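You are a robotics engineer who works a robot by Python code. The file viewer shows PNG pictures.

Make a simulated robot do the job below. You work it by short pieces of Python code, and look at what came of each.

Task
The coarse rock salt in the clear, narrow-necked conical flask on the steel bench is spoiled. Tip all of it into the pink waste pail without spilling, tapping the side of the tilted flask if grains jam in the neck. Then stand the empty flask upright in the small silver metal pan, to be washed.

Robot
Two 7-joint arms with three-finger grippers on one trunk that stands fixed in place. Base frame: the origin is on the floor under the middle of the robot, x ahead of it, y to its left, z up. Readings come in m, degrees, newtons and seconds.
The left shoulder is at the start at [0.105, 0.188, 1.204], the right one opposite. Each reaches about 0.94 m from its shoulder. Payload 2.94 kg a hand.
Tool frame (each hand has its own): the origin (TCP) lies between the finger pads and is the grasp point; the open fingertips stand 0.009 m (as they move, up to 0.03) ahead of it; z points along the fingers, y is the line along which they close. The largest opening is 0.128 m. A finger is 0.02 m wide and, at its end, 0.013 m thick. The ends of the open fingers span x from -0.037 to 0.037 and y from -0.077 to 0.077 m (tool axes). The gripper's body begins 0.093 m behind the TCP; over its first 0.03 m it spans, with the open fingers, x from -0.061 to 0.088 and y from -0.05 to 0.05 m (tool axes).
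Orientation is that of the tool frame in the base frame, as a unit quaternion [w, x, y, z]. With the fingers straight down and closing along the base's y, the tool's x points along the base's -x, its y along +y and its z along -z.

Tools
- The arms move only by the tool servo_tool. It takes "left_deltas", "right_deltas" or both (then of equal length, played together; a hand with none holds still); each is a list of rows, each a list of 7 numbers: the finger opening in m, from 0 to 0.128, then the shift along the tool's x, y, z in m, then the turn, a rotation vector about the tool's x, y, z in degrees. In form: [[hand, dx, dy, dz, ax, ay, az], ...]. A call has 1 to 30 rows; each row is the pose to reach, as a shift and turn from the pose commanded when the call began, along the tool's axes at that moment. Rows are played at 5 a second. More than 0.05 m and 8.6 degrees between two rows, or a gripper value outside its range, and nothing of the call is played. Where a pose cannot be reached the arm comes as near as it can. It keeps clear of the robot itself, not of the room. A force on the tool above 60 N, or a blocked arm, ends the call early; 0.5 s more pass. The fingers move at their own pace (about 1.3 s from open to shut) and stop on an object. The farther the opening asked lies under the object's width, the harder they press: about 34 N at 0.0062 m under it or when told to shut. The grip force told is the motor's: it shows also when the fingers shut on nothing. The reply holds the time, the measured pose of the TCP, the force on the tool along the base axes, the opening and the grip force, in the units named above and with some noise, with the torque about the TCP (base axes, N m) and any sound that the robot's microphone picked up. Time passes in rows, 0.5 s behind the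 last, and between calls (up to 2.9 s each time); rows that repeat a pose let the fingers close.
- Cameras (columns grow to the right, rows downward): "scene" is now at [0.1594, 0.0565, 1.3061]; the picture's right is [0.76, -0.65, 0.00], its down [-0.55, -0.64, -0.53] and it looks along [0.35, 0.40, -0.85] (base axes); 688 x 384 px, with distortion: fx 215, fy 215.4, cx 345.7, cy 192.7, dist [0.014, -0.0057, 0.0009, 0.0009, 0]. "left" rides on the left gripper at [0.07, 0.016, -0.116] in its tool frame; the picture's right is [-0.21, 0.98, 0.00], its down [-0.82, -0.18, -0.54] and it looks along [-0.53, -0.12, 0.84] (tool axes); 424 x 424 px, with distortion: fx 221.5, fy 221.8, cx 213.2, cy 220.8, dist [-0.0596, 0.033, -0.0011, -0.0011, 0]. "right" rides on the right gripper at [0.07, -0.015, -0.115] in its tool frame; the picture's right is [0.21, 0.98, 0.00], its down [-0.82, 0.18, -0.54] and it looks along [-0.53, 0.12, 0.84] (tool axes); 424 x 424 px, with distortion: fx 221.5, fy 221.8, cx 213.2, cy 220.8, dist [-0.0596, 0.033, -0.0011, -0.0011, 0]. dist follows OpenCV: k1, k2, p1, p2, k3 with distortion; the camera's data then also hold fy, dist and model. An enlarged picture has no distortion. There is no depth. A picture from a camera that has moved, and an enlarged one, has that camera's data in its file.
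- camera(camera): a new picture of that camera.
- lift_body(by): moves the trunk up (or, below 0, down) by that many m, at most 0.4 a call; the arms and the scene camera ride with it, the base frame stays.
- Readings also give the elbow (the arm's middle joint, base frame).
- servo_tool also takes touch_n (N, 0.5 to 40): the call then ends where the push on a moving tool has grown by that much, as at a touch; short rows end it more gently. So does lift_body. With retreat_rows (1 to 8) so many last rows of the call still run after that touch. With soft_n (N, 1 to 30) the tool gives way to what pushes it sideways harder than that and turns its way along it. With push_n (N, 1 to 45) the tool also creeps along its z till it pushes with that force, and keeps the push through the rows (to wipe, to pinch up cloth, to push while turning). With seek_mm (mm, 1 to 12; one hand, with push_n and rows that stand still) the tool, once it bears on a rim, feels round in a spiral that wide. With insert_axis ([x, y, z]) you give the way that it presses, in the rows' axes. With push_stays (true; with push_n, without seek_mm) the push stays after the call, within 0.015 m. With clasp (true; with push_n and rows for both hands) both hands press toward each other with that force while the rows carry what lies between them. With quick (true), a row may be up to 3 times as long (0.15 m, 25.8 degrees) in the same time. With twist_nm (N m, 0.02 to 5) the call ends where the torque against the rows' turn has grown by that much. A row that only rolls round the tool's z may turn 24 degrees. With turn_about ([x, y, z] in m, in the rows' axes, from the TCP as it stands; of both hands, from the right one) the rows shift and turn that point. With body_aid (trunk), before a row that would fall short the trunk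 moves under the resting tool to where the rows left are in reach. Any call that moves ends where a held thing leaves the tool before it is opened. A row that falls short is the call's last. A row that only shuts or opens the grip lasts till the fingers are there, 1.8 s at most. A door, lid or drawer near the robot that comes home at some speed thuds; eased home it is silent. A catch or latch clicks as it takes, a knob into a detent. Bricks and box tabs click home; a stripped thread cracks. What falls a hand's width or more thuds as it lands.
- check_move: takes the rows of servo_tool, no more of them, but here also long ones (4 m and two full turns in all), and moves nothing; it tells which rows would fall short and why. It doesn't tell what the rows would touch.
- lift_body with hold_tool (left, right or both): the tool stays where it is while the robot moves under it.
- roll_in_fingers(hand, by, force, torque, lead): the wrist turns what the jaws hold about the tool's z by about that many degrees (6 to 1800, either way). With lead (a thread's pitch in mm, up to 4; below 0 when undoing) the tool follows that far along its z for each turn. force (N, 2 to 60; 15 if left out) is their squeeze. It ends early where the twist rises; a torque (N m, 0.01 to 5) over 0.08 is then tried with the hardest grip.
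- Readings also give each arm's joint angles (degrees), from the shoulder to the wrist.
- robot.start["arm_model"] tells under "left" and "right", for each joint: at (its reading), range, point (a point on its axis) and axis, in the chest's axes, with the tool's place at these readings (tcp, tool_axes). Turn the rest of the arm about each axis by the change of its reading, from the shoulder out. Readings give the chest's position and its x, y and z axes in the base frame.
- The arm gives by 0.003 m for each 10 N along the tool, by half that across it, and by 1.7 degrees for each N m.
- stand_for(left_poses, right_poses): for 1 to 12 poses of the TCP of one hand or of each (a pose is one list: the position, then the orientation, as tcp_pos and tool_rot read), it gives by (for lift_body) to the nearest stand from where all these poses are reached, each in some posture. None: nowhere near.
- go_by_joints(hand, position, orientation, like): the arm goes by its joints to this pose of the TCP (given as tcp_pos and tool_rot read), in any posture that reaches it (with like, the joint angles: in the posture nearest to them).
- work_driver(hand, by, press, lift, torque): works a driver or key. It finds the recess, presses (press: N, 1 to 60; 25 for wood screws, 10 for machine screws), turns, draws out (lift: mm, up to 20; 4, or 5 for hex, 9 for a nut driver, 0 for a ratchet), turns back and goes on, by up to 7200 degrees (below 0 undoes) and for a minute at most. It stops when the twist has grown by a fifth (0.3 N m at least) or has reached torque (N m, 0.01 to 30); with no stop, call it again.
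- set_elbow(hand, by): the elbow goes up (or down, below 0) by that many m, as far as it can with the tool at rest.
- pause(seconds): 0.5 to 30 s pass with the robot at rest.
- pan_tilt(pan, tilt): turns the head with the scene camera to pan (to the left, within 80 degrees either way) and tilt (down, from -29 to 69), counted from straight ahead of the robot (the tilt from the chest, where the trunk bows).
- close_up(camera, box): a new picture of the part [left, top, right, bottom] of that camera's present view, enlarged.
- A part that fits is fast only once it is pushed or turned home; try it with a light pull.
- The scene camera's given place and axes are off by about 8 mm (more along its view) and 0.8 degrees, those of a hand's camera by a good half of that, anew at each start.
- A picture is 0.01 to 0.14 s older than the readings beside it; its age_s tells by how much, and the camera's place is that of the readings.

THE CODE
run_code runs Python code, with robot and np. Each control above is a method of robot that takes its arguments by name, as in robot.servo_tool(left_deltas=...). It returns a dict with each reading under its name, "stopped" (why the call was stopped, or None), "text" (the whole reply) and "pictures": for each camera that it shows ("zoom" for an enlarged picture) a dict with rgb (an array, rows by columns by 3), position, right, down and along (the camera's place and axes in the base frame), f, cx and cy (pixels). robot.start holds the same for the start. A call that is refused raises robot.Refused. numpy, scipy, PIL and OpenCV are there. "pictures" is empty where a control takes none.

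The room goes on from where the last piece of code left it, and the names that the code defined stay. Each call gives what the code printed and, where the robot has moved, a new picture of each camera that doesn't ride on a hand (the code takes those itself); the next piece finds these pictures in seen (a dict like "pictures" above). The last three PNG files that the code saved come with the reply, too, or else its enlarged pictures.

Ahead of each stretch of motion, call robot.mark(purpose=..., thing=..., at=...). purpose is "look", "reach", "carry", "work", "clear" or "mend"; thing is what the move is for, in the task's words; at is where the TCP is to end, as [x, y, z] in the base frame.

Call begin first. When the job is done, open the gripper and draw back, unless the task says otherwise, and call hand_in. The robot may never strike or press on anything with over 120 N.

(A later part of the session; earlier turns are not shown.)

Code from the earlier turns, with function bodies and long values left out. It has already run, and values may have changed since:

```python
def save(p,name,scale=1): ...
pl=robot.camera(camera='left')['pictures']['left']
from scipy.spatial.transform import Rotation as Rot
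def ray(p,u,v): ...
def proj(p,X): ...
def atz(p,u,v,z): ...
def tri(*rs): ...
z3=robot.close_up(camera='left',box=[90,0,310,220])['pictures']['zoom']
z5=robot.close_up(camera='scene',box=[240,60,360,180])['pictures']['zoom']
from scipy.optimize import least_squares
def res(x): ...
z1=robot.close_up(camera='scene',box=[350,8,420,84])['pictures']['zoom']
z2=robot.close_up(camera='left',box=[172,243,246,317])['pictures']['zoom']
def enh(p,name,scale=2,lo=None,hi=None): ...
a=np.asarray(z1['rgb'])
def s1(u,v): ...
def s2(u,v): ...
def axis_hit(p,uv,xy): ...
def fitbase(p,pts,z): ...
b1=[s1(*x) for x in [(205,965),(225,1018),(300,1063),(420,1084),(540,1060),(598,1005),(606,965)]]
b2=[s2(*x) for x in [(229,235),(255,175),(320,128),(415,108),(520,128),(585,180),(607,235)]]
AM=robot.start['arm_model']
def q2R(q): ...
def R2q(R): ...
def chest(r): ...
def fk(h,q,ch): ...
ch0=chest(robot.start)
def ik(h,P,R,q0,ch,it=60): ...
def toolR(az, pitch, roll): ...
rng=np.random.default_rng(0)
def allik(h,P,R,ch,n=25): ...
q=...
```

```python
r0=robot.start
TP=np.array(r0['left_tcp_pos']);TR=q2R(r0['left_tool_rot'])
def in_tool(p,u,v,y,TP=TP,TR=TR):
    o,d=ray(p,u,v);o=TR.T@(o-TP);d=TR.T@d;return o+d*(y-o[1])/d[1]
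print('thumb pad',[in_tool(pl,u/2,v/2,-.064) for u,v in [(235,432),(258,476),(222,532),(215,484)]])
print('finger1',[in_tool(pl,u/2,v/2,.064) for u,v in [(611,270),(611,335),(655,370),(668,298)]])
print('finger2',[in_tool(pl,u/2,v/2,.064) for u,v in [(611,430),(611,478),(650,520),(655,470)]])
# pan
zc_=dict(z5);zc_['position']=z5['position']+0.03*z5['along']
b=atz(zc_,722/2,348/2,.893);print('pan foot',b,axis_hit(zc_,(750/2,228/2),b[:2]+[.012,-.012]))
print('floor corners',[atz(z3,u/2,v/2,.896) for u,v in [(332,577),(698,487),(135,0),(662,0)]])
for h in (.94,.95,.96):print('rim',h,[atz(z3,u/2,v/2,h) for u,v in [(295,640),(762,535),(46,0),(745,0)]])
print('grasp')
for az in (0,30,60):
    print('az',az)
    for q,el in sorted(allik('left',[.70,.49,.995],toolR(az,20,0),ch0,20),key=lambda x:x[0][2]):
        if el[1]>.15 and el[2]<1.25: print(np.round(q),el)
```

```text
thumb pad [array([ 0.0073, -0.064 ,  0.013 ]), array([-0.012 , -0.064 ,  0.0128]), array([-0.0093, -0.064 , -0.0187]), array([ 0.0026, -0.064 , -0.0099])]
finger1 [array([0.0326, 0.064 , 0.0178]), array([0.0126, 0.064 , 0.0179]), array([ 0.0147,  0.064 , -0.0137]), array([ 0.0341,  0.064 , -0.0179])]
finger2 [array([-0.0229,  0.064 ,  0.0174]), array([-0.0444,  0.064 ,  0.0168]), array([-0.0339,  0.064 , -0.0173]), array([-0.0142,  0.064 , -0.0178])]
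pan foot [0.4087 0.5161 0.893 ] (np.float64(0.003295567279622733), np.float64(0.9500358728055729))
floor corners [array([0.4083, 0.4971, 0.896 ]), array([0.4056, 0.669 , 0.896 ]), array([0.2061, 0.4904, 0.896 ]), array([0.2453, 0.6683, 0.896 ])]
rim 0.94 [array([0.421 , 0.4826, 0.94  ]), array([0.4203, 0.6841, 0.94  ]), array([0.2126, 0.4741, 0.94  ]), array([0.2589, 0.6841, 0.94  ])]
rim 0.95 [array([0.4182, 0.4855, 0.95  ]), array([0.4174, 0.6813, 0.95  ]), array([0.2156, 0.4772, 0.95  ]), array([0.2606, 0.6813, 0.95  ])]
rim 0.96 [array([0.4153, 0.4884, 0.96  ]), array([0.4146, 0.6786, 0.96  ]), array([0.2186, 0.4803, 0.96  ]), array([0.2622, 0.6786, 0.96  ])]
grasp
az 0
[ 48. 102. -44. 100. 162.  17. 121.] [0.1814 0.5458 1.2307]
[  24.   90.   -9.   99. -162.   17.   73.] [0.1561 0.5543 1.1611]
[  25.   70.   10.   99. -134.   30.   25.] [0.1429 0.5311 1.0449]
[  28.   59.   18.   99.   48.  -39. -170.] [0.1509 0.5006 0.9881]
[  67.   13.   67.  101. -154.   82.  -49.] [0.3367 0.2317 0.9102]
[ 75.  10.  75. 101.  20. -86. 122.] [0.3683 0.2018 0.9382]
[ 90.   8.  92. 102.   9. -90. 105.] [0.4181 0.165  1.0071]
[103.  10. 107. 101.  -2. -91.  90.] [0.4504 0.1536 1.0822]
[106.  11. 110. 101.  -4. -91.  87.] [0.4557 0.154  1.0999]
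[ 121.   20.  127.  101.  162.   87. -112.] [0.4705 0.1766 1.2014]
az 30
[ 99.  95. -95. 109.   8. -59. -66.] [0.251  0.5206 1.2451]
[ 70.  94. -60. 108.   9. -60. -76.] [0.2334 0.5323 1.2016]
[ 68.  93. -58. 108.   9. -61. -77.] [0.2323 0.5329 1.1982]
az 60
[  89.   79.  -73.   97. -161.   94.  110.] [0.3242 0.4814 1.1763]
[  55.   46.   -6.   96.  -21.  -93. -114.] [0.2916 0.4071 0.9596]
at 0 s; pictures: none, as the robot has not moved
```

```python
from scipy.spatial.transform import Slerp
def interp(P0,R0,P1,R1,n):
    rv=Rot.from_matrix(R1@R0.T).as_rotvec()
    return [(np.array(P0)+(np.array(P1)-P0)*s,Rot.from_rotvec(rv*s).as_matrix()@R0) for s in np.linspace(0,1,n+1)[1:]]
def track(h,q,keys,ch,verbose=True):
    P,R,_,_=fk(h,q,ch);out=[]
    for name,P1,R1 in keys:
        emax=0
        for p,r in interp(P,R,P1,R1,10):
            q,e,el=ik(h,p,r,q,ch,25);emax=max(emax,e)
        P,R=np.array(P1),R1
        out.append(q)
        if verbose:print('  ',name,np.round(q),el,round(emax,4))
    return out
def seq(gaz,paz,sg,plaz):
    return [('grasp',[.70,.49,.995],toolR(gaz,20,0)),('out',[.62,.30,1.0],toolR((gaz+paz)/2,20,0)),
     ('over',[.47,.0,.68],toolR(paz,15,0)),('80',[.47,.0,.66],toolR(paz,5,80*sg)),('160',[.47,.0,.66],toolR(paz,0,160*sg)),
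     ('80',[.47,.0,.70],toolR(paz,5,80*sg)),('up',[.5,.25,1.0],toolR(0,20,0)),('abv',[.33,.59,1.09],toolR(plaz,20,0)),('pl',[.33,.59,1.0],toolR(plaz,20,0))]
for gaz,q0 in ((30,[50,85,-35,108,0,-60,-85]),(0,[25,70,10,99,-134,30,25]),(0,[48,102,-44,100,162,17,121])):
  for paz in (-20,-60):
    for sg in (1,-1):
        print(gaz,q0,paz,sg)
        q,e,el=ik('left',np.array([.70,.49,.995]),toolR(gaz,20,0),q0,ch0)
        track('left',q,seq(gaz,paz,sg,45),ch0)
```

```text
87.] [0.2181 0.5369 1.1516] 0.0
   out [ 45.  90. -33. 134.   2. -61. -87.] [0.2005 0.5433 1.1596] 0.0
   over [ 36.  38. -67. 103. -65. -52. -79.] [0.1599 0.3761 0.8701] 0.0001
   80 [ 31.  32. -63.  91. -90. -50.  19.] [0.13   0.3483 0.8503] 0.0
   160 [ 34.  31. -67.  86. -95. -56. 106.] [0.1446 0.3415 0.8494] 0.0002
   80 [ 30.  35. -61. 100. -84. -49.  11.] [0.1242 0.3642 0.8573] 0.0
   up [  11.   58.    2.  142.    2.  -67. -123.] [0.063  0.5024 0.9801] 0.1148
   abv [-64.  60.  69. 142.   9. -56. -81.] [-0.1455  0.4847  1.2768] 0.1405
   pl [-64.  70.  48. 142. -14. -62. -62.] [-0.0919  0.517   1.2739] 0.0431
30 [50, 85, -35, 108, 0, -60, -85] -60 1
   grasp [ 51.  88. -34. 108.   9. -62. -87.] [0.2181 0.5369 1.1516] 0.0
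   out [ 33. 102. -27. 127. -12. -28. -73.] [0.1687 0.5487 1.2301] 0.0
   over [  25.   37.  -34.   96.  -60.   20. -100.] [0.1056 0.3875 0.8688] 0.0001
   80 [  18.   -1.    9.   85.  -90.   63. -170.] [0.0393 0.1876 0.8171] 0.0792
   160 [  52.   46.  -83.   79. -129.  -47. -167.] [0.2526 0.3958 0.9211] 0.3833
   80 [  77.   50. -117.   93.  -95.  -58. -105.] [0.3557 0.383  1.0076] 0.0002
   up [ 132.  100. -145.  142.  -22.  -74.  -60.] [0.2199 0.5238 1.2861] 0.1243
   abv [ 59. 145. -90. 142. -17. -55. -27.] [0.038  0.4569 1.4298] 0.1839
   pl [  98.  145. -126.  142.  -23.  -60.  -48.] [-0.0477  0.4931  1.3294] 0.055
30 [50, 85, -35, 108, 0, -60, -85] -60 -1
   grasp [ 51.  88. -34. 108.   9. -62. -87.] [0.2181 0.5369 1.1516] 0.0
   out [ 33. 102. -27. 127. -12. -28. -73.] [0.1687 0.5487 1.2301] 0.0
   over [  25.   37.  -34.   96.  -60.   20. -100.] [0.1056 0.3875 0.8688] 0.0001
   80 [ 27.  34. -37.  83. -22.  31. -58.] [0.1161 0.3688 0.8589] 0.0
   160 [ 34.  38. -51.  78.   8.  37.  -1.] [0.1584 0.3825 0.8736] 0.0
   80 [ 26.  38. -37.  92. -23.  25. -55.] [0.1149 0.3921 0.8724] 0.0
   up [  11.   62.    1.  142.    1.  -67. -119.] [0.0699 0.5152 1.0008] 0.1147
   abv [-64.  60.  69. 142.   9. -56. -81.] [-0.1455  0.4847  1.2768] 0.1405
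   pl [-64.  70.  48. 142. -14. -62. -62.] [-0.0919  0.517   1.2739] 0.0431
0 [25, 70, 10, 99, -134, 30, 25] -20 1
   grasp [  25.   70.   10.   99. -134.   30.   24.] [0.143  0.5304 1.0433] 0.0001
   out [  26.   44.   15.  129. -146.   55.   16.] [0.1263 0.4445 0.9145] 0.0
   over [   4.   -1.  -17.  102. -156.    4.  -33.] [-0.0521  0.1814  0.8397] 0.0002
   80 [   9.    6.  -23.   90. -158.  -18. -104.] [-0.0203  0.2229  0.8297] 0.0
   160 [  11.    6.  -23.   84. -162.  -26. -170.] [-0.0107  0.2214  0.8271] 0.0492
   80 [   8.    9.  -25.   99. -137.  -13. -124.] [-0.0297  0.2372  0.8339] 0.0085
   up [  18.   12.   17.  142. -162.   74.    5.] [0.0479 0.2721 0.8239] 0.1141
   abv [ -46.   53.   65.  142. -162.   60.   79.] [-0.1632  0.4816  1.1792] 0.1696
   pl [  -2.   18.   57.  142. -162.   65.   25.] [-0.0856  0.3368  0.8847] 0.0486
0 [25, 70, 10, 99, -134, 30, 25] -20 -1
   grasp [  25.   70.   10.   99. -134.   30.   24.] [0.143  0.5304 1.0433] 0.0001
   out [  26.   44.   15.  129. -146.   55.   16.] [0.1263 0.4445 0.9145] 0.0
   over [   4.   -1.  -17.  102. -156.    4.  -33.] [-0.0521  0.1814  0.8397] 0.0002
   80 [   9.    7.  -24.   90. -154.  -18.   53.] [-0.0181  0.2272  0.8295] 0.0
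   160 [  12.   10.  -28.   85. -151.  -27.  133.] [0.0004 0.2416 0.8263] 0.0002
   80 [   6.    6.  -22.   98. -155.  -11.   51.] [-0.0386  0.2191  0.8352] 0.0
   up [  18.   13.   17.  142. -162.   74.    6.] [0.047  0.2789 0.8255] 0.1142
   abv [ -46.   53.   65.  142. -162.   60.   79.] [-0.1632  0.4816  1.1792] 0.1696
   pl [  -2.   18.   57.  142. -162.   65.   25.] [-0.0856  0.3368  0.8847] 0.0486
0 [25, 70, 10, 99, -134, 30, 25] -60 1
   grasp [  25.   70.   10.   99. -134.   30.   24.] [0.143  0.5304 1.0433] 0.0001
   out [  14.   93.   -2.  117. -128.    4.   31.] [0.1381 0.5578 1.1789] 0.0
   over [  43.   52.  -65.   97. -133.  -16.   -9.] [0.2119 0.4365 0.934 ] 0.0
   80 [  46.   47.  -72.   84. -138.  -35.  -83.] [0.2233 0.4103 0.9162] 0.0
   160 [  42.   43.  -66.   78. -150.  -40. -156.] [0.2019 0.3958 0.8958] 0.0002
   80 [  46.   52.  -71.   93. -133.  -31.  -88.] [0.2245 0.432  0.9361] 0.0
   up [  18.   13.   17.  142. -162.   74.    6.] [0.047  0.2789 0.8255] 0.1142
   abv [ -46.   53.   65.  142. -162.   60.   79.] [-0.1632  0.4816  1.1792] 0.1696
   pl [  -2.   18.   57.  142. -162.   65.   25.] [-0.0856  0.3368  0.8847] 0.0486
0 [25, 70, 10, 99, -134, 30, 25] -60 -1
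   grasp [  25.   70.   10.   99. -134.   30.   24.] [0.143  0.5304 1.0433] 0.0001
   out [  14.   93.   -2.  117. -128.    4.   31.] [0.1381 0.5578 1.1789] 0.0
   over [  43.   52.  -65.   97. -133.  -16.   -9.] [0.2119 0.4365 0.934 ] 0.0
   80 [  50.   48.  -79.   84. -130.  -38.   71.] [0.2449 0.4094 0.9274] 0.0
   160 [  60.   46.  -97.   79. -117.  -54.  147.] [0.2895 0.3855 0.939 ] 0.0002
   80 [  46.   52.  -70.   93. -134.  -31.   73.] [0.2228 0.4319 0.9351] 0.0
   up [  18.   13.   17.  142. -162.   74.    6.] [0.047  0.279  0.8255] 0.1142
   abv [ -46.   53.   65.  142. -162.   60.   79.] [-0.1632  0.4816  1.1792] 0.1696
   pl [  -2.   18.   57.  142. -162.   65.   25.] [-0.0856  0.3368  0.8847] 0.0486
0 [48, 102, -44, 100, 162, 17, 121] -20 1
   grasp [ 48. 102. -44. 101. 162.  17. 121.] [0.1816 0.5458 1.231 ] 0.0
   out [ 95. 105. -95. 131. 162.  38. 117.] [0.1963 0.5364 1.2643] 0.0002
   over [ 30.  35. -60. 103. 113.  46.  97.] [0.1278 0.3684 0.86  ] 0.0002
   80 [ 40.  35. -75.  91.  99.  60.  40.] [0.1818 0.3561 0.865 ] 0.0
   160 [ 42.  34. -79.  86.  94.  66. -34.] [0.1934 0.3452 0.8633] 0.0002
   80 [ 39.  38. -73. 100. 102.  59.  33.] [0.1782 0.3738 0.8736] 0.0002
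   up [ 24.  97. -26. 142. 162.  69. 102.] [0.1565 0.5543 1.1968] 0.1233
   abv [-64.  61.  66. 142. 162.  57. 110.] [-0.1397  0.4889  1.2762] 0.1411
   pl [-64.  71.  48. 142. 162.  62. 119.] [-0.0891  0.5183  1.2742] 0.1195
0 [48, 102, -44, 100, 162, 17, 121] -20 -1
   grasp [ 48. 102. -44. 101. 162.  17. 121.] [0.1816 0.5458 1.231 ] 0.0
   out [ 95. 105. -95. 131. 162.  38. 117.] [0.1963 0.5364 1.2643] 0.0002
   over [ 30.  35. -60. 103. 113.  46.  97.] [0.1278 0.3684 0.86  ] 0.0002
   80 [ 22.  31. -51.  96.  95.  39. 170.] [0.0327 0.3229 0.8403] 0.1091
   160 [  7.  -4. -11.  84. 159. -26. 170.] [-0.0313  0.1617  0.8339] 0.1118
   80 [  2.  -9.  -9.  98. 123. -16. 122.] [-0.0604  0.1355  0.8482] 0.0001
   up [ 24.  97. -26. 142. 162.  69. 102.] [0.1565 0.5543 1.1968] 0.1233
   abv [-64.  61.  66. 142. 162.  57. 110.] [-0.1397  0.4889  1.2762] 0.1411
   pl [-64.  71.  48. 142. 162.  62. 119.] [-0.0891  0.5183  1.2742] 0.1195
0 [48, 102, -44, 100, 162, 17, 121] -60 1
   grasp [ 48. 102. -44. 101. 162.  17. 121.] [0.1816 0.5458 1.231 ] 0.0
   out [ 15.  97.  -7. 117. 160.   3. 106.] [0.1463 0.5557 1.2028] 0.0001
   over [ 32.  45. -46.  96. 159. -12.  50.] [0.1494 0.4176 0.8958] 0.0001
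   80 [ 27.  34. -37.  83. 158. -31. -38.] [0.1157 0.3685 0.8587] 0.0
   160 [  26.   29.  -33.   78.  156.  -39. -120.] [0.1075 0.3461 0.847 ] 0.0002
   80 [ 26.  38. -37.  92. 158. -25. -35.] [0.1154 0.3925 0.8727] 0.0
   up [ 24.  97. -26. 142. 162.  69. 102.] [0.1565 0.5543 1.1968] 0.1233
   abv [-64.  61.  66. 142. 162.  57. 110.] [-0.1397  0.4889  1.2762] 0.1411
   pl [-64.  71.  48. 142. 162.  62. 119.] [-0.0891  0.5183  1.2742] 0.1195
0 [48, 102, -44, 100, 162, 17, 121] -60 -1
   grasp [ 48. 102. -44. 101. 162.  17. 121.] [0.1816 0.5458 1.231 ] 0.0
   out [ 15.  97.  -7. 117. 160.   3. 106.] [0.1463 0.5557 1.2028] 0.0001
   over [ 32.  45. -46.  96. 159. -12.  50.] [0.1494 0.4176 0.8958] 0.0001
   80 [ 28.  34. -38.  83. 160. -30. 120.] [0.1194 0.3715 0.8607] 0.0
   160 [ 30.  33. -41.  75. 162. -40. 170.] [0.1307 0.3606 0.8564] 0.1462
   80 [ 24.  34. -32.  92. 144. -28. 135.] [0.0965 0.3758 0.8614] 0.1056
   up [ 24.  97. -26. 142. 162.  69. 102.] [0.1565 0.5543 1.1968] 0.1233
   abv [-64.  61.  66. 142. 162.  57. 110.] [-0.1397  0.4889  1.2762] 0.1411
   pl [-64.  71.  48. 142. 162.  62. 119.] [-0.0891  0.5183  1.2742] 0.1195
at 0 s; pictures: none, as the robot has not moved
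```

```python
zw=robot.close_up(camera='left',box=[224,0,424,340])['pictures']['zoom'];save(zw,'zw.png',2)
def row(op,P0,R0,P,R):
    return [float(op)]+[float(x) for x in R0.T@(np.array(P)-P0)]+[float(x) for x in Rot.from_matrix(R0.T@R).as_rotvec(degrees=True)]
rows=[row(.128,TP,TR,p,r) for p,r in interp(TP,TR,[.6,.43,1.05],toolR(30,20,0),6)]
c=robot.check_move(left_deltas=rows);print(c)
print(robot.stand_for(left_poses=[[.33,.585,1.0]+R2q(toolR(45,20,0)),[.33,.585,1.09]+R2q(toolR(45,20,0))]))
print(robot.stand_for(left_poses=[[.70,.49,.995]+R2q(toolR(30,20,0)),[.33,.585,1.09]+R2q(toolR(20,20,0)),[.47,.0,.68]+R2q(toolR(-20,0,-160))]))
qa=np.array(AM['left']['at'])
for g0 in ([51,88,-34,108,9,-62,-87],[39,28,21,105,-13,-49,-148]):
    qb,e,el=ik('left',np.array([.6,.43,1.06]),toolR(30,20,0),g0,ch0);print(np.round(qb),e)
    for s in np.linspace(0,1,9):
        p,R,pts,_=fk('left',qa+(qb-qa)*s,ch0);print('  ',p,R[:,2],pts[3])
```

```text
{'stopped': None, 'text': 'left hand would fall short: row 6 (row 6: joint 5 at its end (1 is at the shoulder); short by 0.005 m and 3.0 degrees; another posture of the arm reaches the last pose; with body_aid the robot looks for a place from which the rows are in reach)', 'left hand would fall short': 'row 6 (row 6: joint 5 at its end (1 is at the shoulder); short by 0.005 m and 3.0 degrees; another posture of the arm reaches the last pose; with body_aid the robot looks for a place from which the rows are in reach)', 'pictures': {}}
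{'stopped': None, 'text': 'by: 0.1', 'by': 0.1, 'pictures': {}}
{'stopped': None, 'text': 'by: 0.0', 'by': 0.0, 'pictures': {}}
[ 43. 103. -27. 132.  16. -75. -76.] 1.340015127555764e-05
   [0.3897 0.5676 1.1817] [-0.0002 -0.0001 -1.    ] [0.4496 0.2569 1.3025]
   [0.2066 0.6667 1.2701] [-0.4759  0.4268 -0.769 ] [0.4415 0.3193 1.2565]
   [0.0782 0.633  1.4537] [-0.8733  0.4604 -0.1595] [0.4178 0.3767 1.2179]
   [0.0921 0.4895 1.6366] [-0.8477  0.1299  0.5143] [0.3821 0.4271 1.1901]
   [0.2491 0.317  1.7129] [-0.359  -0.3034  0.8827] [0.3389 0.4695 1.1751]
   [0.4651 0.2046 1.6343] [ 0.3243 -0.5385  0.7778] [0.2926 0.5028 1.1738]
   [0.6302 0.2001 1.4378] [ 0.8426 -0.4231  0.3333] [0.2476 0.5266 1.1859]
   [0.675  0.2929 1.216 ] [ 0.991  -0.0189 -0.1331] [0.2081 0.5405 1.2101]
   [0.6  0.43 1.06] [ 0.8138  0.4699 -0.342 ] [0.178  0.5444 1.244 ]
[  38.   36.   20.  132.   -1.  -86. -149.] 1.9410818216140395e-05
   [0.3897 0.5676 1.1817] [-0.0002 -0.0001 -1.    ] [0.4496 0.2569 1.3025]
   [0.2679 0.6515 1.2269] [-0.4721  0.4201 -0.7751] [0.4586 0.2734 1.237 ]
   [0.1953 0.6673 1.356 ] [-0.78    0.5947 -0.1948] [0.4549 0.2914 1.1712]
   [0.2214 0.6187 1.4973] [-0.7114  0.5275  0.4645] [0.4384 0.3102 1.1074]
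   [0.3386 0.5371 1.5738] [-0.2826  0.3381  0.8977] [0.4096 0.3294 1.0476]
   [0.4918 0.4612 1.5433] [0.299  0.1781 0.9375] [0.3693 0.3481 0.9943]
   [0.6128 0.4179 1.4147] [0.7721 0.1497 0.6177] [0.3185 0.3657 0.9493]
   [0.6531 0.4121 1.2346] [0.9562 0.2674 0.1194] [0.259  0.3816 0.9146]
   [0.6  0.43 1.06] [ 0.8139  0.4698 -0.342 ] [0.1927 0.395  0.8918]
at 0 s; pictures: scene, zw.png
```

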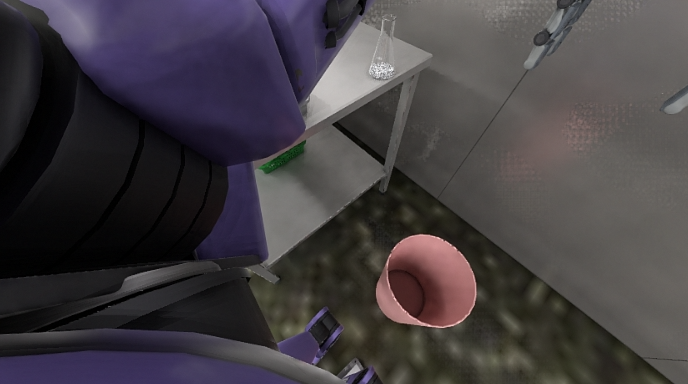

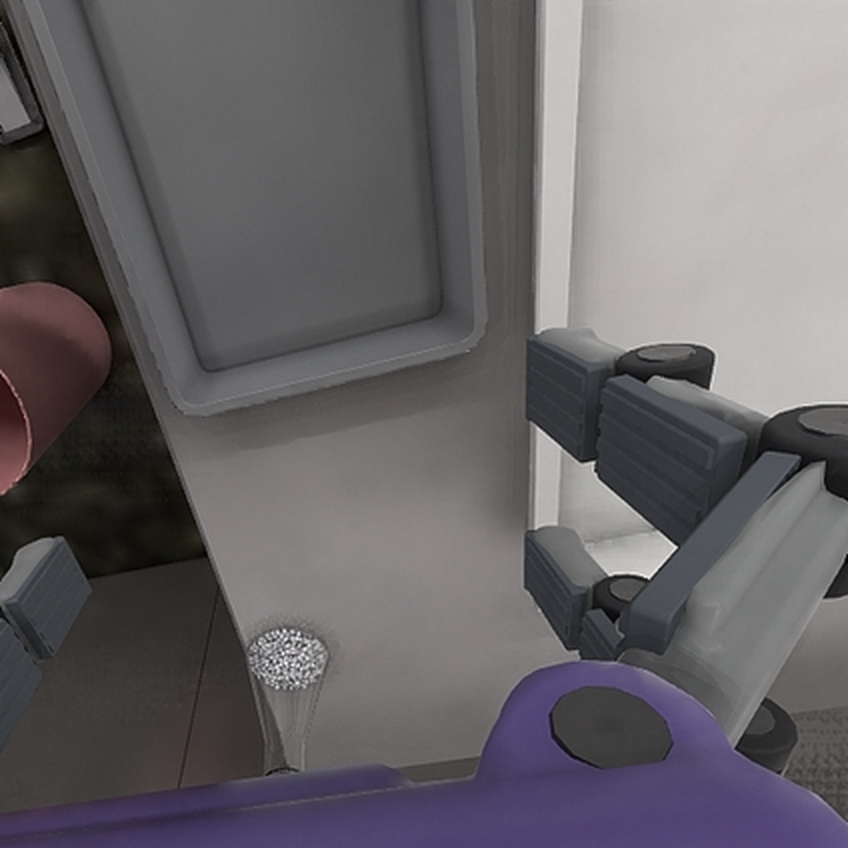

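```python
def segdist(p,a,b):
    t=np.clip(np.dot(p-a,b-a)/np.dot(b-a,b-a),0,1);return np.linalg.norm(p-a-t*(b-a))
def jl(qa,qb,n=11,h='left',ch=None):
    ch=ch0 if ch is None else ch
    return [fk(h,qa+(qb-qa)*s,ch) for s in np.linspace(0,1,n)]
def dev(qa,qb):
    L=jl(qa,qb,9);return max(segdist(l[0],L[0][0],L[-1][0]) for l in L)
from scipy.optimize import minimize
rg=np.array(AM['left']['range'])
Pg=np.array([.61,.45,1.10])
def cost(q,w):
    L=jl(qa,q,7);d=max(segdist(l[0],L[0][0],L[-1][0]) for l in L)
    p,R,pts,_=L[-1]
    a=np.degrees(np.linalg.norm(Rot.from_matrix(R.T@toolR(15,25,0)).as_rotvec()))
    return 100*max(0,d-.16)**2*20+100*np.sum((p-Pg)**2)+w*(a/30)**2+(max(0,q[5]+15)/5)**2+100*max(0,1.0-pts[3][2])**2
for q0 in ([25,70,10,99,46,-30,-155],[24,90,-9,110,18,-17,-107],[38,36,20,120,0,-60,-149],[80,90,-70,110,0,-30,-60]):
    s=minimize(cost,q0,args=(0.5,),method='Powell',bounds=[(a+5,b-5) for a,b in rg],options=dict(maxfev=1200))
    p,R,pts,_=fk('left',s.x,ch0);print(np.round(s.x),round(s.fun,2),round(dev(qa,s.x),3),p,R[:,2],R[:,0],pts[3])
```

```text
[ 12.  34.  58. 104. 159. -15.  66.] 12.15 0.173 [0.4443 0.6868 1.1649] [0.7724 0.2881 0.5661] [-0.5336 -0.1893  0.8243] [0.0201 0.4217 0.8981]
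[ 22.  40.  57.  86. 159. -31.  65.] 12.54 0.174 [0.4914 0.7177 1.1674] [0.748  0.1779 0.6394] [-0.6211 -0.1519  0.7689] [0.0919 0.4435 0.9102]
[ 52. -18.  50. 119.  61. -19. 109.] 4.11 0.127 [0.6339 0.3761 1.0759] [0.8243 0.3884 0.4121] [-0.4555  0.0223  0.89  ] [0.2089 0.0656 0.8598]
[-16. 116. -23.  20. -80. -77.  85.] 43.3 0.278 [0.4935 0.8168 1.4403] [ 0.8758 -0.1294  0.4652] [-0.4625  0.0516  0.8851] [0.1707 0.5328 1.2885]
at 0 s; pictures: none, as the robot has not moved
```

```python
import time
t=time.time()
def sf(*ps): return robot.stand_for(left_poses=[list(map(float,p))+R2q(R) for p,R in ps]).get('by')
up=toolR(0,-89,180)
for x in (-0.1,0.1):
    print(x,[(z,sf(([x,.25,z],up))) for z in (2.05,2.1,2.15,2.2,2.25,2.28)])
print(time.time()-t)
```

```text
-0.1 [(2.05, 0.1), (2.1, 0.1), (2.15, None), (2.2, None), (2.25, None), (2.28, None)]
0.1 [(2.05, 0.1), (2.1, 0.1), (2.15, 0.1), (2.2, 0.1), (2.25, None), (2.28, None)]
1.8071374893188477
at 0 s; pictures: scene
```

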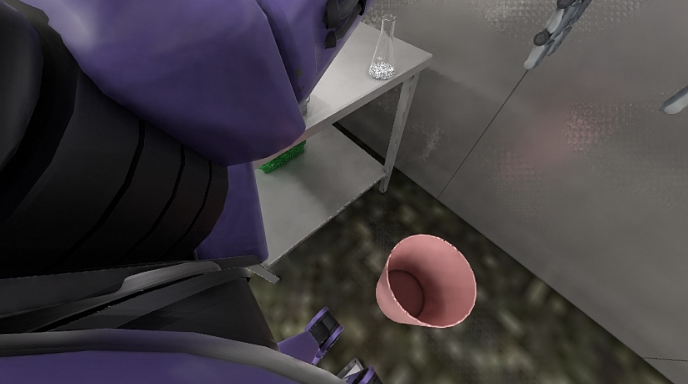

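```python
F=([.1,.25,2.15],up)
print('grasp',sf(F,([.70,.49,.995],toolR(30,20,0))))
print('pour',[(z,sf(F,([.47,0,z],toolR(-20,0,-160)))) for z in (.62,.65,.68,.71,.74)])
print('fwd',[(x,sf(F,([x,.19,1.3],toolR(0,0,0)))) for x in (.9,.95,.98,1.0,1.02,1.04,1.06)])
print('fwd now',[(x,sf(([x,.19,1.2],toolR(0,0,0)))) for x in (.98,1.0,1.02,1.04,1.06)])
print('place',[(az,sf(F,([.32,.585,1.0],toolR(az,20,0)),([.32,.585,1.09],toolR(az,20,0)))) for az in (0,20,40,60,80)])
```

```text
grasp 0.1
pour [(0.62, None), (0.65, None), (0.68, None), (0.71, 0.1), (0.74, 0.1)]
fwd [(0.9, 0.1), (0.95, 0.1), (0.98, None), (1.0, None), (1.02, None), (1.04, None), (1.06, None)]
fwd now [(0.98, -0.1), (1.0, -0.1), (1.02, -0.1), (1.04, None), (1.06, None)]
place [(0, 0.1), (20, 0.1), (40, 0.1), (60, 0.1), (80, 0.1)]
at 0 s; pictures: scene
```

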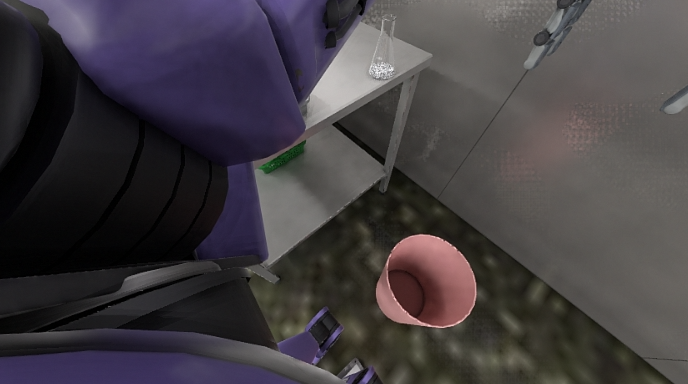

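```python
FL=np.array([.698,.490,.893])
GAZ,GP=35,24
Rg=toolR(GAZ,GP,180)
Pgr=FL+[0,0,.10]
Ppre=Pgr-Rg[:,2]*.11
sol=sorted(allik('left',Ppre,Rg,ch0,40),key=lambda x:x[0][2])
for q,el in sol:
    if el[2]<1.0: print(np.round(q),el)
def seq2(paz):
    return [('grasp',Pgr,Rg),('lift',Pgr+[-.01,-.02,.04],Rg),('out',[.65,.30,1.0],toolR(20,GP,180)),('mid',[.56,.12,.83],toolR(0,GP,180)),
     ('over',[.47,.0,.68],toolR(paz,GP,180)),('80',[.47,.0,.66],toolR(paz,10,260)),('160',[.47,.0,.66],toolR(paz,0,345))]
q,e,el=ik('left',Ppre,Rg,[35,20,28,125,-5,-80,20],ch0);print(np.round(q),el)
for paz in (0,-20,-40): track('left',q,seq2(paz),ch0);print()
```

```text
[ 37.  55.   7. 127.   3. -91.  55.] [0.1956 0.4734 0.9677]
[ 42.  34.  18. 127.  -7. -90.  32.] [0.2172 0.3736 0.8876]
[ 61.  -1.  43. 128. 159.  80. 170.] [0.2897 0.1482 0.8764]
[ 62.  -2.  44. 128. 159.  79. 169.] [0.2927 0.1404 0.8796]
[ 67.  -7.  50. 128. -22. -76. -19.] [0.308  0.1035 0.8991]
[ 71. -10.  55. 129. -23. -74. -24.] [0.3173 0.0825 0.9137]
[ 89. -18.  75. 129. -23. -67. -42.] [0.3526 0.0147 0.99  ]
[ 46.  23.  24. 127. -12. -88.  19.] [0.2352 0.3086 0.8645]
   grasp [ 48.  28.  24. 106.  -8. -72.  24.] [0.2527 0.3375 0.8852] 0.0002
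   lift [ 51.  28.  23. 111.  -9. -80.  22.] [0.2699 0.3326 0.8927] 0.0
   out [ 44.  19.  10. 127. -11. -82.  22.] [0.2219 0.2799 0.8501] 0.0
   mid [ 20.  13. -16. 126. -22. -54.  31.] [0.0554 0.2624 0.8213] 0.0
   over [  8.  -0. -30. 103. -65. -36.  62.] [-0.029   0.1776  0.8319] 0.0
   80 [ 14.   7. -37.  90. -98. -42.  23.] [0.0058 0.2152 0.8228] 0.0
   160 [  18.    8.  -41.   80. -112.  -52.  -45.] [0.0324 0.2212 0.8186] 0.0

   grasp [ 48.  28.  24. 106.  -8. -72.  24.] [0.2527 0.3375 0.8852] 0.0002
   lift [ 51.  28.  23. 111.  -9. -80.  22.] [0.2699 0.3326 0.8927] 0.0
   out [ 44.  19.  10. 127. -11. -82.  22.] [0.2219 0.2799 0.8501] 0.0
   mid [ 20.  13. -16. 126. -22. -54.  31.] [0.0554 0.2624 0.8213] 0.0
   over [ 10.  12. -28. 108. -32. -24.  35.] [-0.012   0.258   0.8318] 0.0
   80 [  12.   15.  -32.   94. -109.  -19.   35.] [0.0021 0.2695 0.8306] 0.0001
   160 [  19.   20.  -42.   85. -123.  -36.  -30.] [0.0457 0.2935 0.8293] 0.0

   grasp [ 48.  28.  24. 106.  -8. -72.  24.] [0.2527 0.3375 0.8852] 0.0002
   lift [ 51.  28.  23. 111.  -9. -80.  22.] [0.2699 0.3326 0.8927] 0.0
   out [ 44.  19.  10. 127. -11. -82.  22.] [0.2219 0.2799 0.8501] 0.0
   mid [ 20.  13. -16. 126. -22. -54.  31.] [0.0554 0.2624 0.8213] 0.0
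   over [ 20.  33. -37. 108.  -5. -16.  25.] [0.0729 0.372  0.8592] 0.0
   80 [ 13.  17. -21.  93. -54.  15. -22.] [0.0103 0.2854 0.8325] 0.0
   160 [  11.   -3.   -0.   84.  -65.   42. -112.] [-0.0054  0.1771  0.8255] 0.0
at 0 s; pictures: none, as the robot has not moved
```

```python
def pathcost(qs,verbose=False):
    c=0;tot=0;rot=0
    for a,b in zip(qs[:-1],qs[1:]):
        L=jl(a,b,7)
        d=max(segdist(l[0],L[0][0],L[-1][0]) for l in L)
        c+=2000*max(0,d-.15)**2
        for l0,l1 in zip(L[:-1],L[1:]):
            tot+=np.linalg.norm(l1[0]-l0[0]);rot+=np.arccos(np.clip((np.trace(l0[1].T@l1[1])-1)/2,-1,1))
        for p,R,pts,_ in L:
            el=pts[3]
            c+=1000*max(0,.22-el[1])**2
            c+=1000*max(0,.13-np.hypot(max(0,.45-el[1]),max(0,el[2]-.90)))**2
            c+=1000*max(0,1.05-p[2])**2+1000*max(0,p[1]-.70)**2
            c+=1000*max(0,.16-np.linalg.norm(p-[.70,.49,min(p[2],1.04)]))**2*(1 if p[2]>1.07 else .0)
            c+=1000*max(0,.25-pts[5][1])**2+1000*max(0,.3-p[1])**2
        c+=0.002*np.abs(b-a).max()
        if verbose:
            print(' dev',round(d,3))
            for p,R,pts,_ in L:print('   ',p,R[:,2],R[:,0],pts[3])
    if verbose:print('len',tot,'rot',np.degrees(rot))
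    return c+2*tot+0.25*rot
Ppre2=np.array([.585,.425,1.085]);Rpre2=toolR(GAZ-5,GP,180)
qpre,e,el=ik('left',Ppre2,Rpre2,[46,23,24,127,-12,-88,19],ch0);print(np.round(qpre),el)
best=[]
for v0 in ([50,5,40,125,60,0,30],[40,20,30,130,60,20,30],[30,50,10,130,80,10,60],[60,10,60,130,100,40,40]):
    s=minimize(lambda v:pathcost([qa,v,qpre]),v0,method='L-BFGS-B',bounds=[(a+8,b-8) for a,b in rg],options=dict(maxfun=700,eps=1e-2))
    best.append((s.fun,s.x));print(round(s.fun,3),np.round(s.x))
V=min(best,key=lambda x:x[0])[1];pathcost([qa,V,qpre],True)
```

```text
[ 50.  23.  30. 135.  -4. -97.  10.] [0.2578 0.3051 0.8744]
3.831 [ 30.   3.  42. 131.  72.  44.  22.]
3.831 [ 30.   3.  42. 131.  71.  44.  23.]
3.831 [ 30.   3.  42. 131.  72.  44.  22.]
3.831 [ 30.   3.  42. 131.  71.  44.  25.]
 dev 0.093
    [0.3897 0.5676 1.1817] [-0.0002 -0.0001 -1.    ] [-1.      0.0001  0.0002] [0.4496 0.2569 1.3025]
    [0.3391 0.6047 1.1613] [-0.3308  0.3056 -0.8929] [-0.9358  0.0164  0.3523] [0.4655 0.2492 1.196 ]
    [0.2999 0.6255 1.1698] [-0.5866  0.5444 -0.5996] [-0.722  -0.016   0.6918] [0.4491 0.2458 1.0863]
    [0.2839 0.6279 1.19  ] [-0.685   0.6999 -0.2022] [-0.3699 -0.095   0.9242] [0.4003 0.244  0.9842]
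    [0.2909 0.6135 1.2035] [-0.6004  0.7759  0.1937] [ 0.0531 -0.2029  0.9778] [0.3228 0.241  0.9001]
    [0.3111 0.5862 1.1979] [-0.3638  0.789   0.4951] [ 0.4499 -0.3166  0.8351] [0.224  0.2336 0.8423]
    [0.3307 0.5503 1.17  ] [-0.0429  0.7602  0.6482] [ 0.7324 -0.4174  0.538 ] [0.114  0.2195 0.8161]
 dev 0.15
    [0.3307 0.5503 1.17  ] [-0.0429  0.7602  0.6482] [ 0.7324 -0.4174  0.538 ] [0.114  0.2195 0.8161]
    [0.4254 0.4834 1.2368] [0.2853 0.5087 0.8123] [ 0.7711 -0.6252  0.1208] [0.1389 0.235  0.8201]
    [0.5122 0.4153 1.2532] [0.5932 0.2557 0.7634] [ 0.6977 -0.6365 -0.3289] [0.1638 0.2501 0.8265]
    [0.5807 0.3721 1.2275] [0.8365 0.111  0.5367] [ 0.5142 -0.4977 -0.6985] [0.1884 0.2646 0.8352]
    [0.62   0.3659 1.1784] [0.9691 0.1242 0.2133] [ 0.2422 -0.3112 -0.919 ] [0.2124 0.2786 0.8461]
    [0.6218 0.3903 1.1265] [ 0.9558  0.2683 -0.1203] [-0.0703 -0.1886 -0.9796] [0.2357 0.2921 0.8592]
    [0.585 0.425 1.085] [ 0.7912  0.4568 -0.4067] [-0.3522 -0.2034 -0.9136] [0.2578 0.3051 0.8744]
len 0.7582151063125873 rot 313.8376289465251
at 0 s; pictures: none, as the robot has not moved
```

```python
def seq3(gaz,paz,plaz,gp=22):
    Rg=toolR(gaz,gp,-8);Pgr=FL+[0,0,.10]
    return [('mid',[.55,.45,1.13],Rot.from_rotvec(Rot.from_matrix(Rg@TR.T).as_rotvec()*.6).as_matrix()@TR),
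     ('pre',Pgr-Rg[:,2]*.10,Rg),('grasp',Pgr,Rg),('lift',Pgr+[-.01,-.03,.04],Rg),('out',[.65,.30,.98],toolR(gaz-15,gp,-8)),('mid',[.56,.12,.83],toolR((gaz+paz)/2-8,gp,-8)),
     ('over',[.47,.0,.68],toolR(paz,gp,-8)),('80',[.47,.0,.66],toolR(paz,10,72)),('160',[.47,.0,.66],toolR(paz,0,155)),('80',[.47,.0,.68],toolR(paz,10,72)),
     ('mid',[.52,.12,.83],toolR(40,gp,-8)),('hi',[.48,.35,1.09],toolR(plaz-15,gp,-8)),('abv',[.34,.585,1.09],toolR(plaz,gp,-8)),('pl',[.34,.585,1.0],toolR(plaz,gp,-8))]
for gaz,paz,plaz in ((75,0,100),(90,10,115)):
    print(gaz,paz,plaz)
    S=seq3(gaz,paz,plaz);track('left',qa,S,ch0)
    c=robot.check_move(left_deltas=[row(.128,TP,TR,p,r) for n,p,r in S]);print(c['text'])
```

```text
75 0 100
   mid [ 93.   6.  44. 102.  95. 107.  54.] [0.4292 0.1296 1.0374] 0.0
   pre [ 67.  17.   8.  94. 123. 102.  58.] [0.3481 0.2332 0.9209] 0.0
   grasp [ 64.  27.   9.  85. 134.  94.  65.] [0.34   0.2956 0.9304] 0.0002
   lift [ 67.  24.  10.  90. 130.  98.  59.] [0.3517 0.2762 0.9348] 0.0001
   out [ 56.  13.  -4. 107. 127. 101.  58.] [0.2875 0.2167 0.8725] 0.0
   mid [ 39.  21. -39. 116. 133.  94.  79.] [0.1797 0.2788 0.836 ] 0.0
   over [ 45.  31. -76. 104. 132.  81. 106.] [0.209  0.3228 0.859 ] 0.0
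   80 [ 54.  28. -93.  91. 127.  92.  44.] [0.2576 0.2916 0.8696] 0.0
   160 [ 56.  24. -98.  81. 121.  98. -32.] [0.2618 0.2662 0.8651] 0.0
   80 [ 55.  29. -92.  95. 127.  93.  41.] [0.2609 0.2998 0.8741] 0.0
   mid [ 36.  13. -39. 115. 122. 101.  79.] [0.1531 0.2338 0.8223] 0.0
   hi [ 62.  -2.  10. 127.  92. 106.  33.] [0.2958 0.1248 0.8848] 0.0
   abv [ 51.  20.  42. 134. 117. 104.  26.] [0.2595 0.2951 0.8718] 0.0
   pl [ 37.  16.  37. 131. 122. 103.  45.] [0.1685 0.2909 0.8363] 0.0
left hand would fall short: row 2, 3, 4, 5, 6, 7, 8, 9, 10, 11, 12, 13 (row 2: the arm would meet the other arm; short by 0.148 m and 41.0 degrees; another posture of the arm reaches the last pose; with body_aid the robot looks for a place from which the rows are in reach)
90 10 115
   mid [ 97.   6.  49.  95.  87. 107.  61.] [0.4392 0.1241 1.0631] 0.0
   pre [ 78.  13.  14.  73. 110. 103.  69.] [0.3954 0.19   0.9709] 0.0
   grasp [ 73.  24.  12.  69. 122.  99.  74.] [0.3818 0.2623 0.9643] 0.0002
   lift [ 75.  20.  14.  75. 116. 102.  67.] [0.3886 0.2373 0.9665] 0.0001
   out [ 63.   5.   3.  95. 112. 103.  63.] [0.3153 0.1613 0.8923] 0.0
   mid [ 40.  10. -35. 108. 124.  99.  79.] [0.1802 0.2148 0.8267] 0.0
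   over [ 42.  24. -71. 100. 130.  88. 105.] [0.1923 0.2858 0.8413] 0.0
   80 [ 50.  22. -85.  86. 126.  96.  41.] [0.2306 0.2623 0.8495] 0.0
   160 [ 52.  18. -90.  76. 120. 101. -35.] [0.235  0.2392 0.8475] 0.0
   80 [ 50.  23. -84.  91. 125.  97.  38.] [0.2322 0.2703 0.8519] 0.0
   mid [ 36.  13. -39. 115. 122. 101.  79.] [0.1552 0.2357 0.8229] 0.0
   hi [ 68.  -5.  17. 116.  80. 107.  41.] [0.3193 0.1011 0.9085] 0.0
   abv [ 56.  20.  42. 123. 102. 105.  34.] [0.2925 0.2863 0.8889] 0.0
   pl [ 46.  15.  40. 121. 107. 105.  49.] [0.2251 0.271  0.8492] 0.0002
left hand would fall short: row 2, 3, 4, 5, 6, 7, 8, 9, 10, 11, 12, 13, 14 (row 2: the arm would meet the other arm; short by 0.171 m and 38.0 degrees; another posture of the arm reaches the last pose; with body_aid the robot looks for a place from which the rows are in reach)
at 0 s; pictures: scene
```

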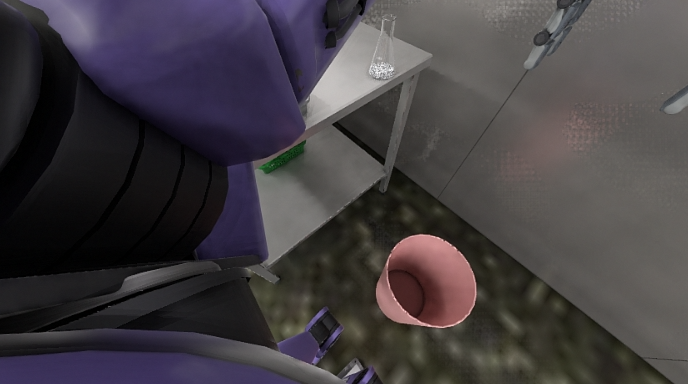

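```python
RP=np.array(r0['right_tcp_pos']);RR=q2R(r0['right_tool_rot'])
RSP=np.array([.50,-.24,.92]);RSR=Rot.from_euler('x',30,degrees=True).as_matrix()@RR
print(RSR[:,2])
qr=np.array(AM['right']['at'])
track('right',qr,[('standby',RSP,RSR),('tap',[.48,-.04,.72],Rot.from_euler('x',50,degrees=True).as_matrix()@RR)],ch0)
for gaz,paz,plaz in ((75,0,100),(65,-10,100),(85,0,110)):
    S=seq3(gaz,paz,plaz)
    rr=[row(.128,RP,RR,*interp(RP,RR,RSP,RSR,5)[2])]+[row(.128,RP,RR,RSP,RSR)]*(len(S)-1)
    c=robot.check_move(left_deltas=[row(.128,TP,TR,p,r) for n,p,r in S],right_deltas=rr);print(gaz,paz,plaz,c['text'])
```

```text
[ 0.     0.5   -0.866]
   standby [  43.   48.   12.  112.  -98.  111. -144.] [ 0.2271 -0.4425  0.9461] 0.0
   tap [  34.   10.    7.  100. -123.   96. -167.] [ 0.1469 -0.2394  0.8217] 0.0001
75 0 100 left hand would fall short: row 8, 9, 10, 11 (row 8: the arm would meet the robot's body; short by 0.01 m and 136.0 degrees; another posture of the arm reaches the last pose; with body_aid the robot looks for a place from which the rows are in reach)
65 -10 100 left hand would fall short: row 7, 11, 12, 13, 14 (row 7: the arm would meet the robot's body; short by 0.144 m and 227.0 degrees; another posture of the arm reaches the last pose; with body_aid the robot looks for a place from which the rows are in reach)
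85 0 110 left hand would fall short: row 8, 9, 10, 11 (row 8: the arm would meet the robot's body; short by 0.01 m and 136.0 degrees; another posture of the arm reaches the last pose; with body_aid the robot looks for a place from which the rows are in reach)
at 0 s; pictures: scene
```

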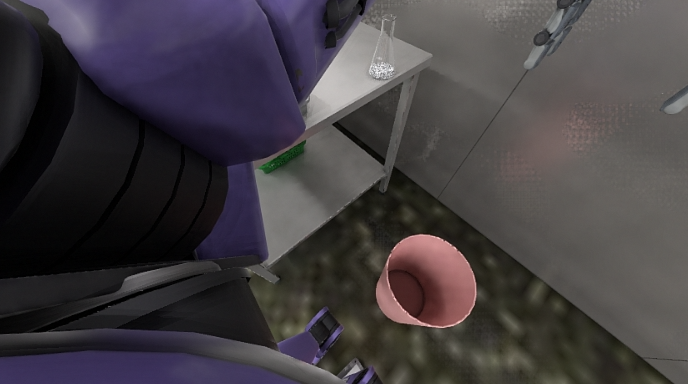

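```python
def mkrows(P0,R0,poses,ops):
    out=[];prev=np.zeros(3)
    if np.isscalar(ops):ops=[ops]*len(poses)
    for (P,R),op in zip(poses,ops):
        v=Rot.from_matrix(R0.T@R).as_rotvec(degrees=True);n=np.linalg.norm(v)
        if n>1e-6:
            v=min([v,v*(n-360)/n],key=lambda w:np.linalg.norm(w-prev))
        prev=v
        out.append([float(op)]+[float(x) for x in R0.T@(np.array(P)-P0)]+[float(x) for x in v])
    return out
def densify(P0,R0,S,k=2):
    out=[]
    for s in S:
        p,r=s[-2:];out+=interp(P0,R0,p,r,k);P0,R0=np.array(p),r
    return out
for gaz,paz,plaz in ((75,0,100),(65,-10,100),(85,0,110),(75,-20,100)):
    S=densify(TP,TR,seq3(gaz,paz,plaz))
    rs=interp(RP,RR,RSP,RSR,4);rs+=[rs[-1]]*(len(S)-4)
    c=robot.check_move(left_deltas=mkrows(TP,TR,S,.128),right_deltas=mkrows(RP,RR,rs,.128));print(gaz,paz,plaz,c['text'])
```

```text
75 0 100 every row is in reach
65 -10 100 every row is in reach
85 0 110 every row is in reach
75 -20 100 every row is in reach
at 0 s; pictures: scene
```

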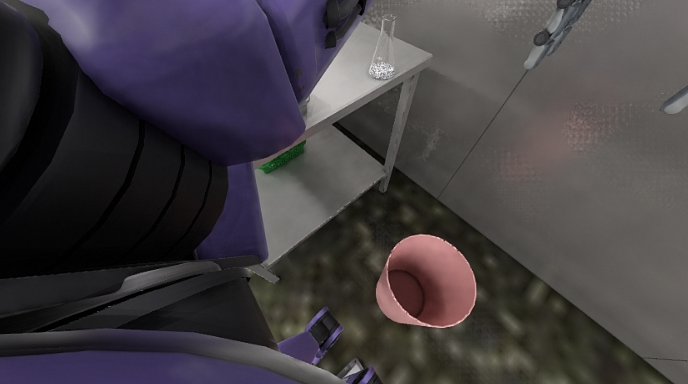

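```python
for az,roll in ((90,0),(70,0),(70,-30),(50,0)):
    print(az,roll);track('right',qr,[('standby',[.50,-.22,.90],toolR(az,50,roll)),('tap',[.48,-.05,.72],toolR(az,35,roll))],ch0)
def smooth(n):
    s=np.linspace(0,1,n+1)[1:]
    # trapezoid-like speed profile
    t=np.linspace(0,1,401);v=np.minimum(1,np.minimum(t,1-t)/.2+.15);c=np.r_[0,np.cumsum((v[1:]+v[:-1])/2)];c/=c[-1]
    return np.interp(s,t,c)
def bez(ctrl,s):
    c=[np.array(x,float) for x in ctrl]
    while len(c)>1:c=[a+(b-a)*s for a,b in zip(c[:-1],c[1:])]
    return c[0]
def path(ctrl,R0,R1,n,rs=lambda s:s):
    rv=Rot.from_matrix(R1@R0.T).as_rotvec()
    return [(bez(ctrl,s),Rot.from_rotvec(rv*rs(s)).as_matrix()@R0) for s in smooth(n)]
def steps(P0,R0,S):
    L=[(P0,R0)]+S
    return max(np.linalg.norm(b[0]-a[0]) for a,b in zip(L[:-1],L[1:])),max(np.degrees(Rot.from_matrix(a[1].T@b[1]).magnitude()) for a,b in zip(L[:-1],L[1:]))
GAZ,GP,GR=72,22,-8
Rg=toolR(GAZ,GP,GR);Pgr=FL+[0,0,.10];Ppre=Pgr-Rg[:,2]*.115
SL=path([TP,[.52,.44,1.14],Ppre],TR,Rg,21);print(steps(TP,TR,SL))
fp=np.array([[x,y,z] for x in(-.037,.037) for y in(-.09,-.06,.06,.09) for z in (.015,-.05)])
for p,R in SL[::3]+SL[-1:]:
    W=p+fp@R.T;print(p,round(np.min(np.hypot(np.hypot(W[:,0]-FL[0],W[:,1]-FL[1]),np.maximum(0,W[:,2]-1.04))),3),round(W[:,2].min(),3))
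```

```text
90 0
   standby [ 41.  39.  16. 109. -98. 111. -59.] [ 0.214  -0.405   0.9061] 0.0
   tap [  36.   -1.   22.   97. -129.  106.  -87.] [ 0.1513 -0.1774  0.8206] 0.0
70 0
   standby [  37.   30.   24.  119. -110.  110.  -45.] [ 0.1861 -0.3635  0.8691] 0.0
   tap [  30.  -13.   28.  108. -138.   98.  -83.] [ 0.1001 -0.1117  0.8251] 0.0
70 -30
   standby [  37.   30.   24.  119. -110.  110.  -75.] [ 0.1861 -0.3636  0.8691] 0.0
   tap [  30.  -13.   27.  108. -138.   98. -112.] [ 0.0994 -0.1136  0.8246] 0.0
50 0
   standby [  35.   21.   27.  129. -125.  109.  -32.] [ 0.1645 -0.3175  0.8431] 0.0001
   tap [  19.  -17.   19.  116. -143.   79.  -70.] [ 0.0347 -0.0947  0.833 ] 0.0
(np.float64(0.02040627616182961), np.float64(6.432181463668997))
[0.3936 0.5641 1.1804] 0.296 1.163
[0.426 0.534 1.169] 0.27 1.137
[0.4706 0.497  1.1505] 0.203 1.102
[0.516  0.4642 1.1284] 0.132 1.068
[0.5623 0.4357 1.103 ] 0.079 1.038
[0.6094 0.4114 1.074 ] 0.083 1.011
[0.6525 0.3932 1.0449] 0.09 0.99
[0.6651 0.3886 1.0361] 0.099 0.985
at 0 s; pictures: none, as the robot has not moved
```

```python
RSP=np.array([.52,-.24,.92]);RSR=toolR(95,52,0)
n=20
SL=path([TP,[.52,.44,1.14],Ppre],TR,Rg,n)
SR=path([RP,[.56,-.15,1.08],RSP],RR,RSR,16);SR+=[SR[-1]]*(n-16)
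print(steps(TP,TR,SL),steps(RP,RR,SR))
Lr=mkrows(TP,TR,SL,list(np.linspace(.128,.105,n)));Rr=mkrows(RP,RR,SR,.128)
c=robot.check_move(left_deltas=Lr,right_deltas=Rr);print(c['text'])
def st(r):
    print(r['text'])
if 'every row' in c['text']:
    robot.mark(purpose='reach',thing='conical flask',at=[float(x) for x in Ppre])
    r=robot.servo_tool(left_deltas=Lr,right_deltas=Rr);st(r)
    pl2=robot.camera(camera='left')['pictures']['left'];save(pl2,'l.png',2)
    pr2=robot.camera(camera='right')['pictures']['right'];save(pr2,'r.png',2)
```

```text
(np.float64(0.021398185665471355), np.float64(6.753790536852456)) (np.float64(0.027688692692022763), np.float64(6.692643226433352))
every row is in reach
time: 5.9
left_tcp_pos: [0.6636, 0.3887, 1.0349]
left_tool_rot: [-0.297, 0.635, 0.532, 0.475]
left_wrist_force: [0.2, -0.8, 0.3]
left_torque: [0.01, -0.06, 0.0]
left_opening: 0.1195
left_gripper_force: 0.0
left_joint angles: [95.1, -23.6, 68.8, 100.2, 82.2, 49.5, 43.2]
left_elbow: [0.3443, -0.0263, 1.0253]
right_tcp_pos: [0.5202, -0.2387, 0.9205]
right_tool_rot: [-0.239, 0.638, 0.699, 0.219]
right_wrist_force: [0.5, -0.7, -0.3]
right_torque: [-0.03, -0.04, -0.03]
right_opening: 0.128
right_gripper_force: 0.0
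right_joint angles: [75.1, 92.7, -59.7, 104.1, -50.4, 60.2, -79.2]
right_elbow: [0.2466, -0.5273, 1.2049]
left joints allow a turn about the tool's z of: [210.0, -130.0]
right joints allow a turn about the tool's z of: [260.0, -100.0]
trunk travel left (down, up): [-0.4, 0.147]
chest position: [0.0564, -0.0011, 1.1924]
chest axes: [[0.876, 0.0, -0.4824], [0.0, 1.0, 0.0], [0.4824, 0.0, 0.876]]
head pan, tilt: [49.3, 57.9]
at 6 s; pictures: scene, l.png, r.png
```

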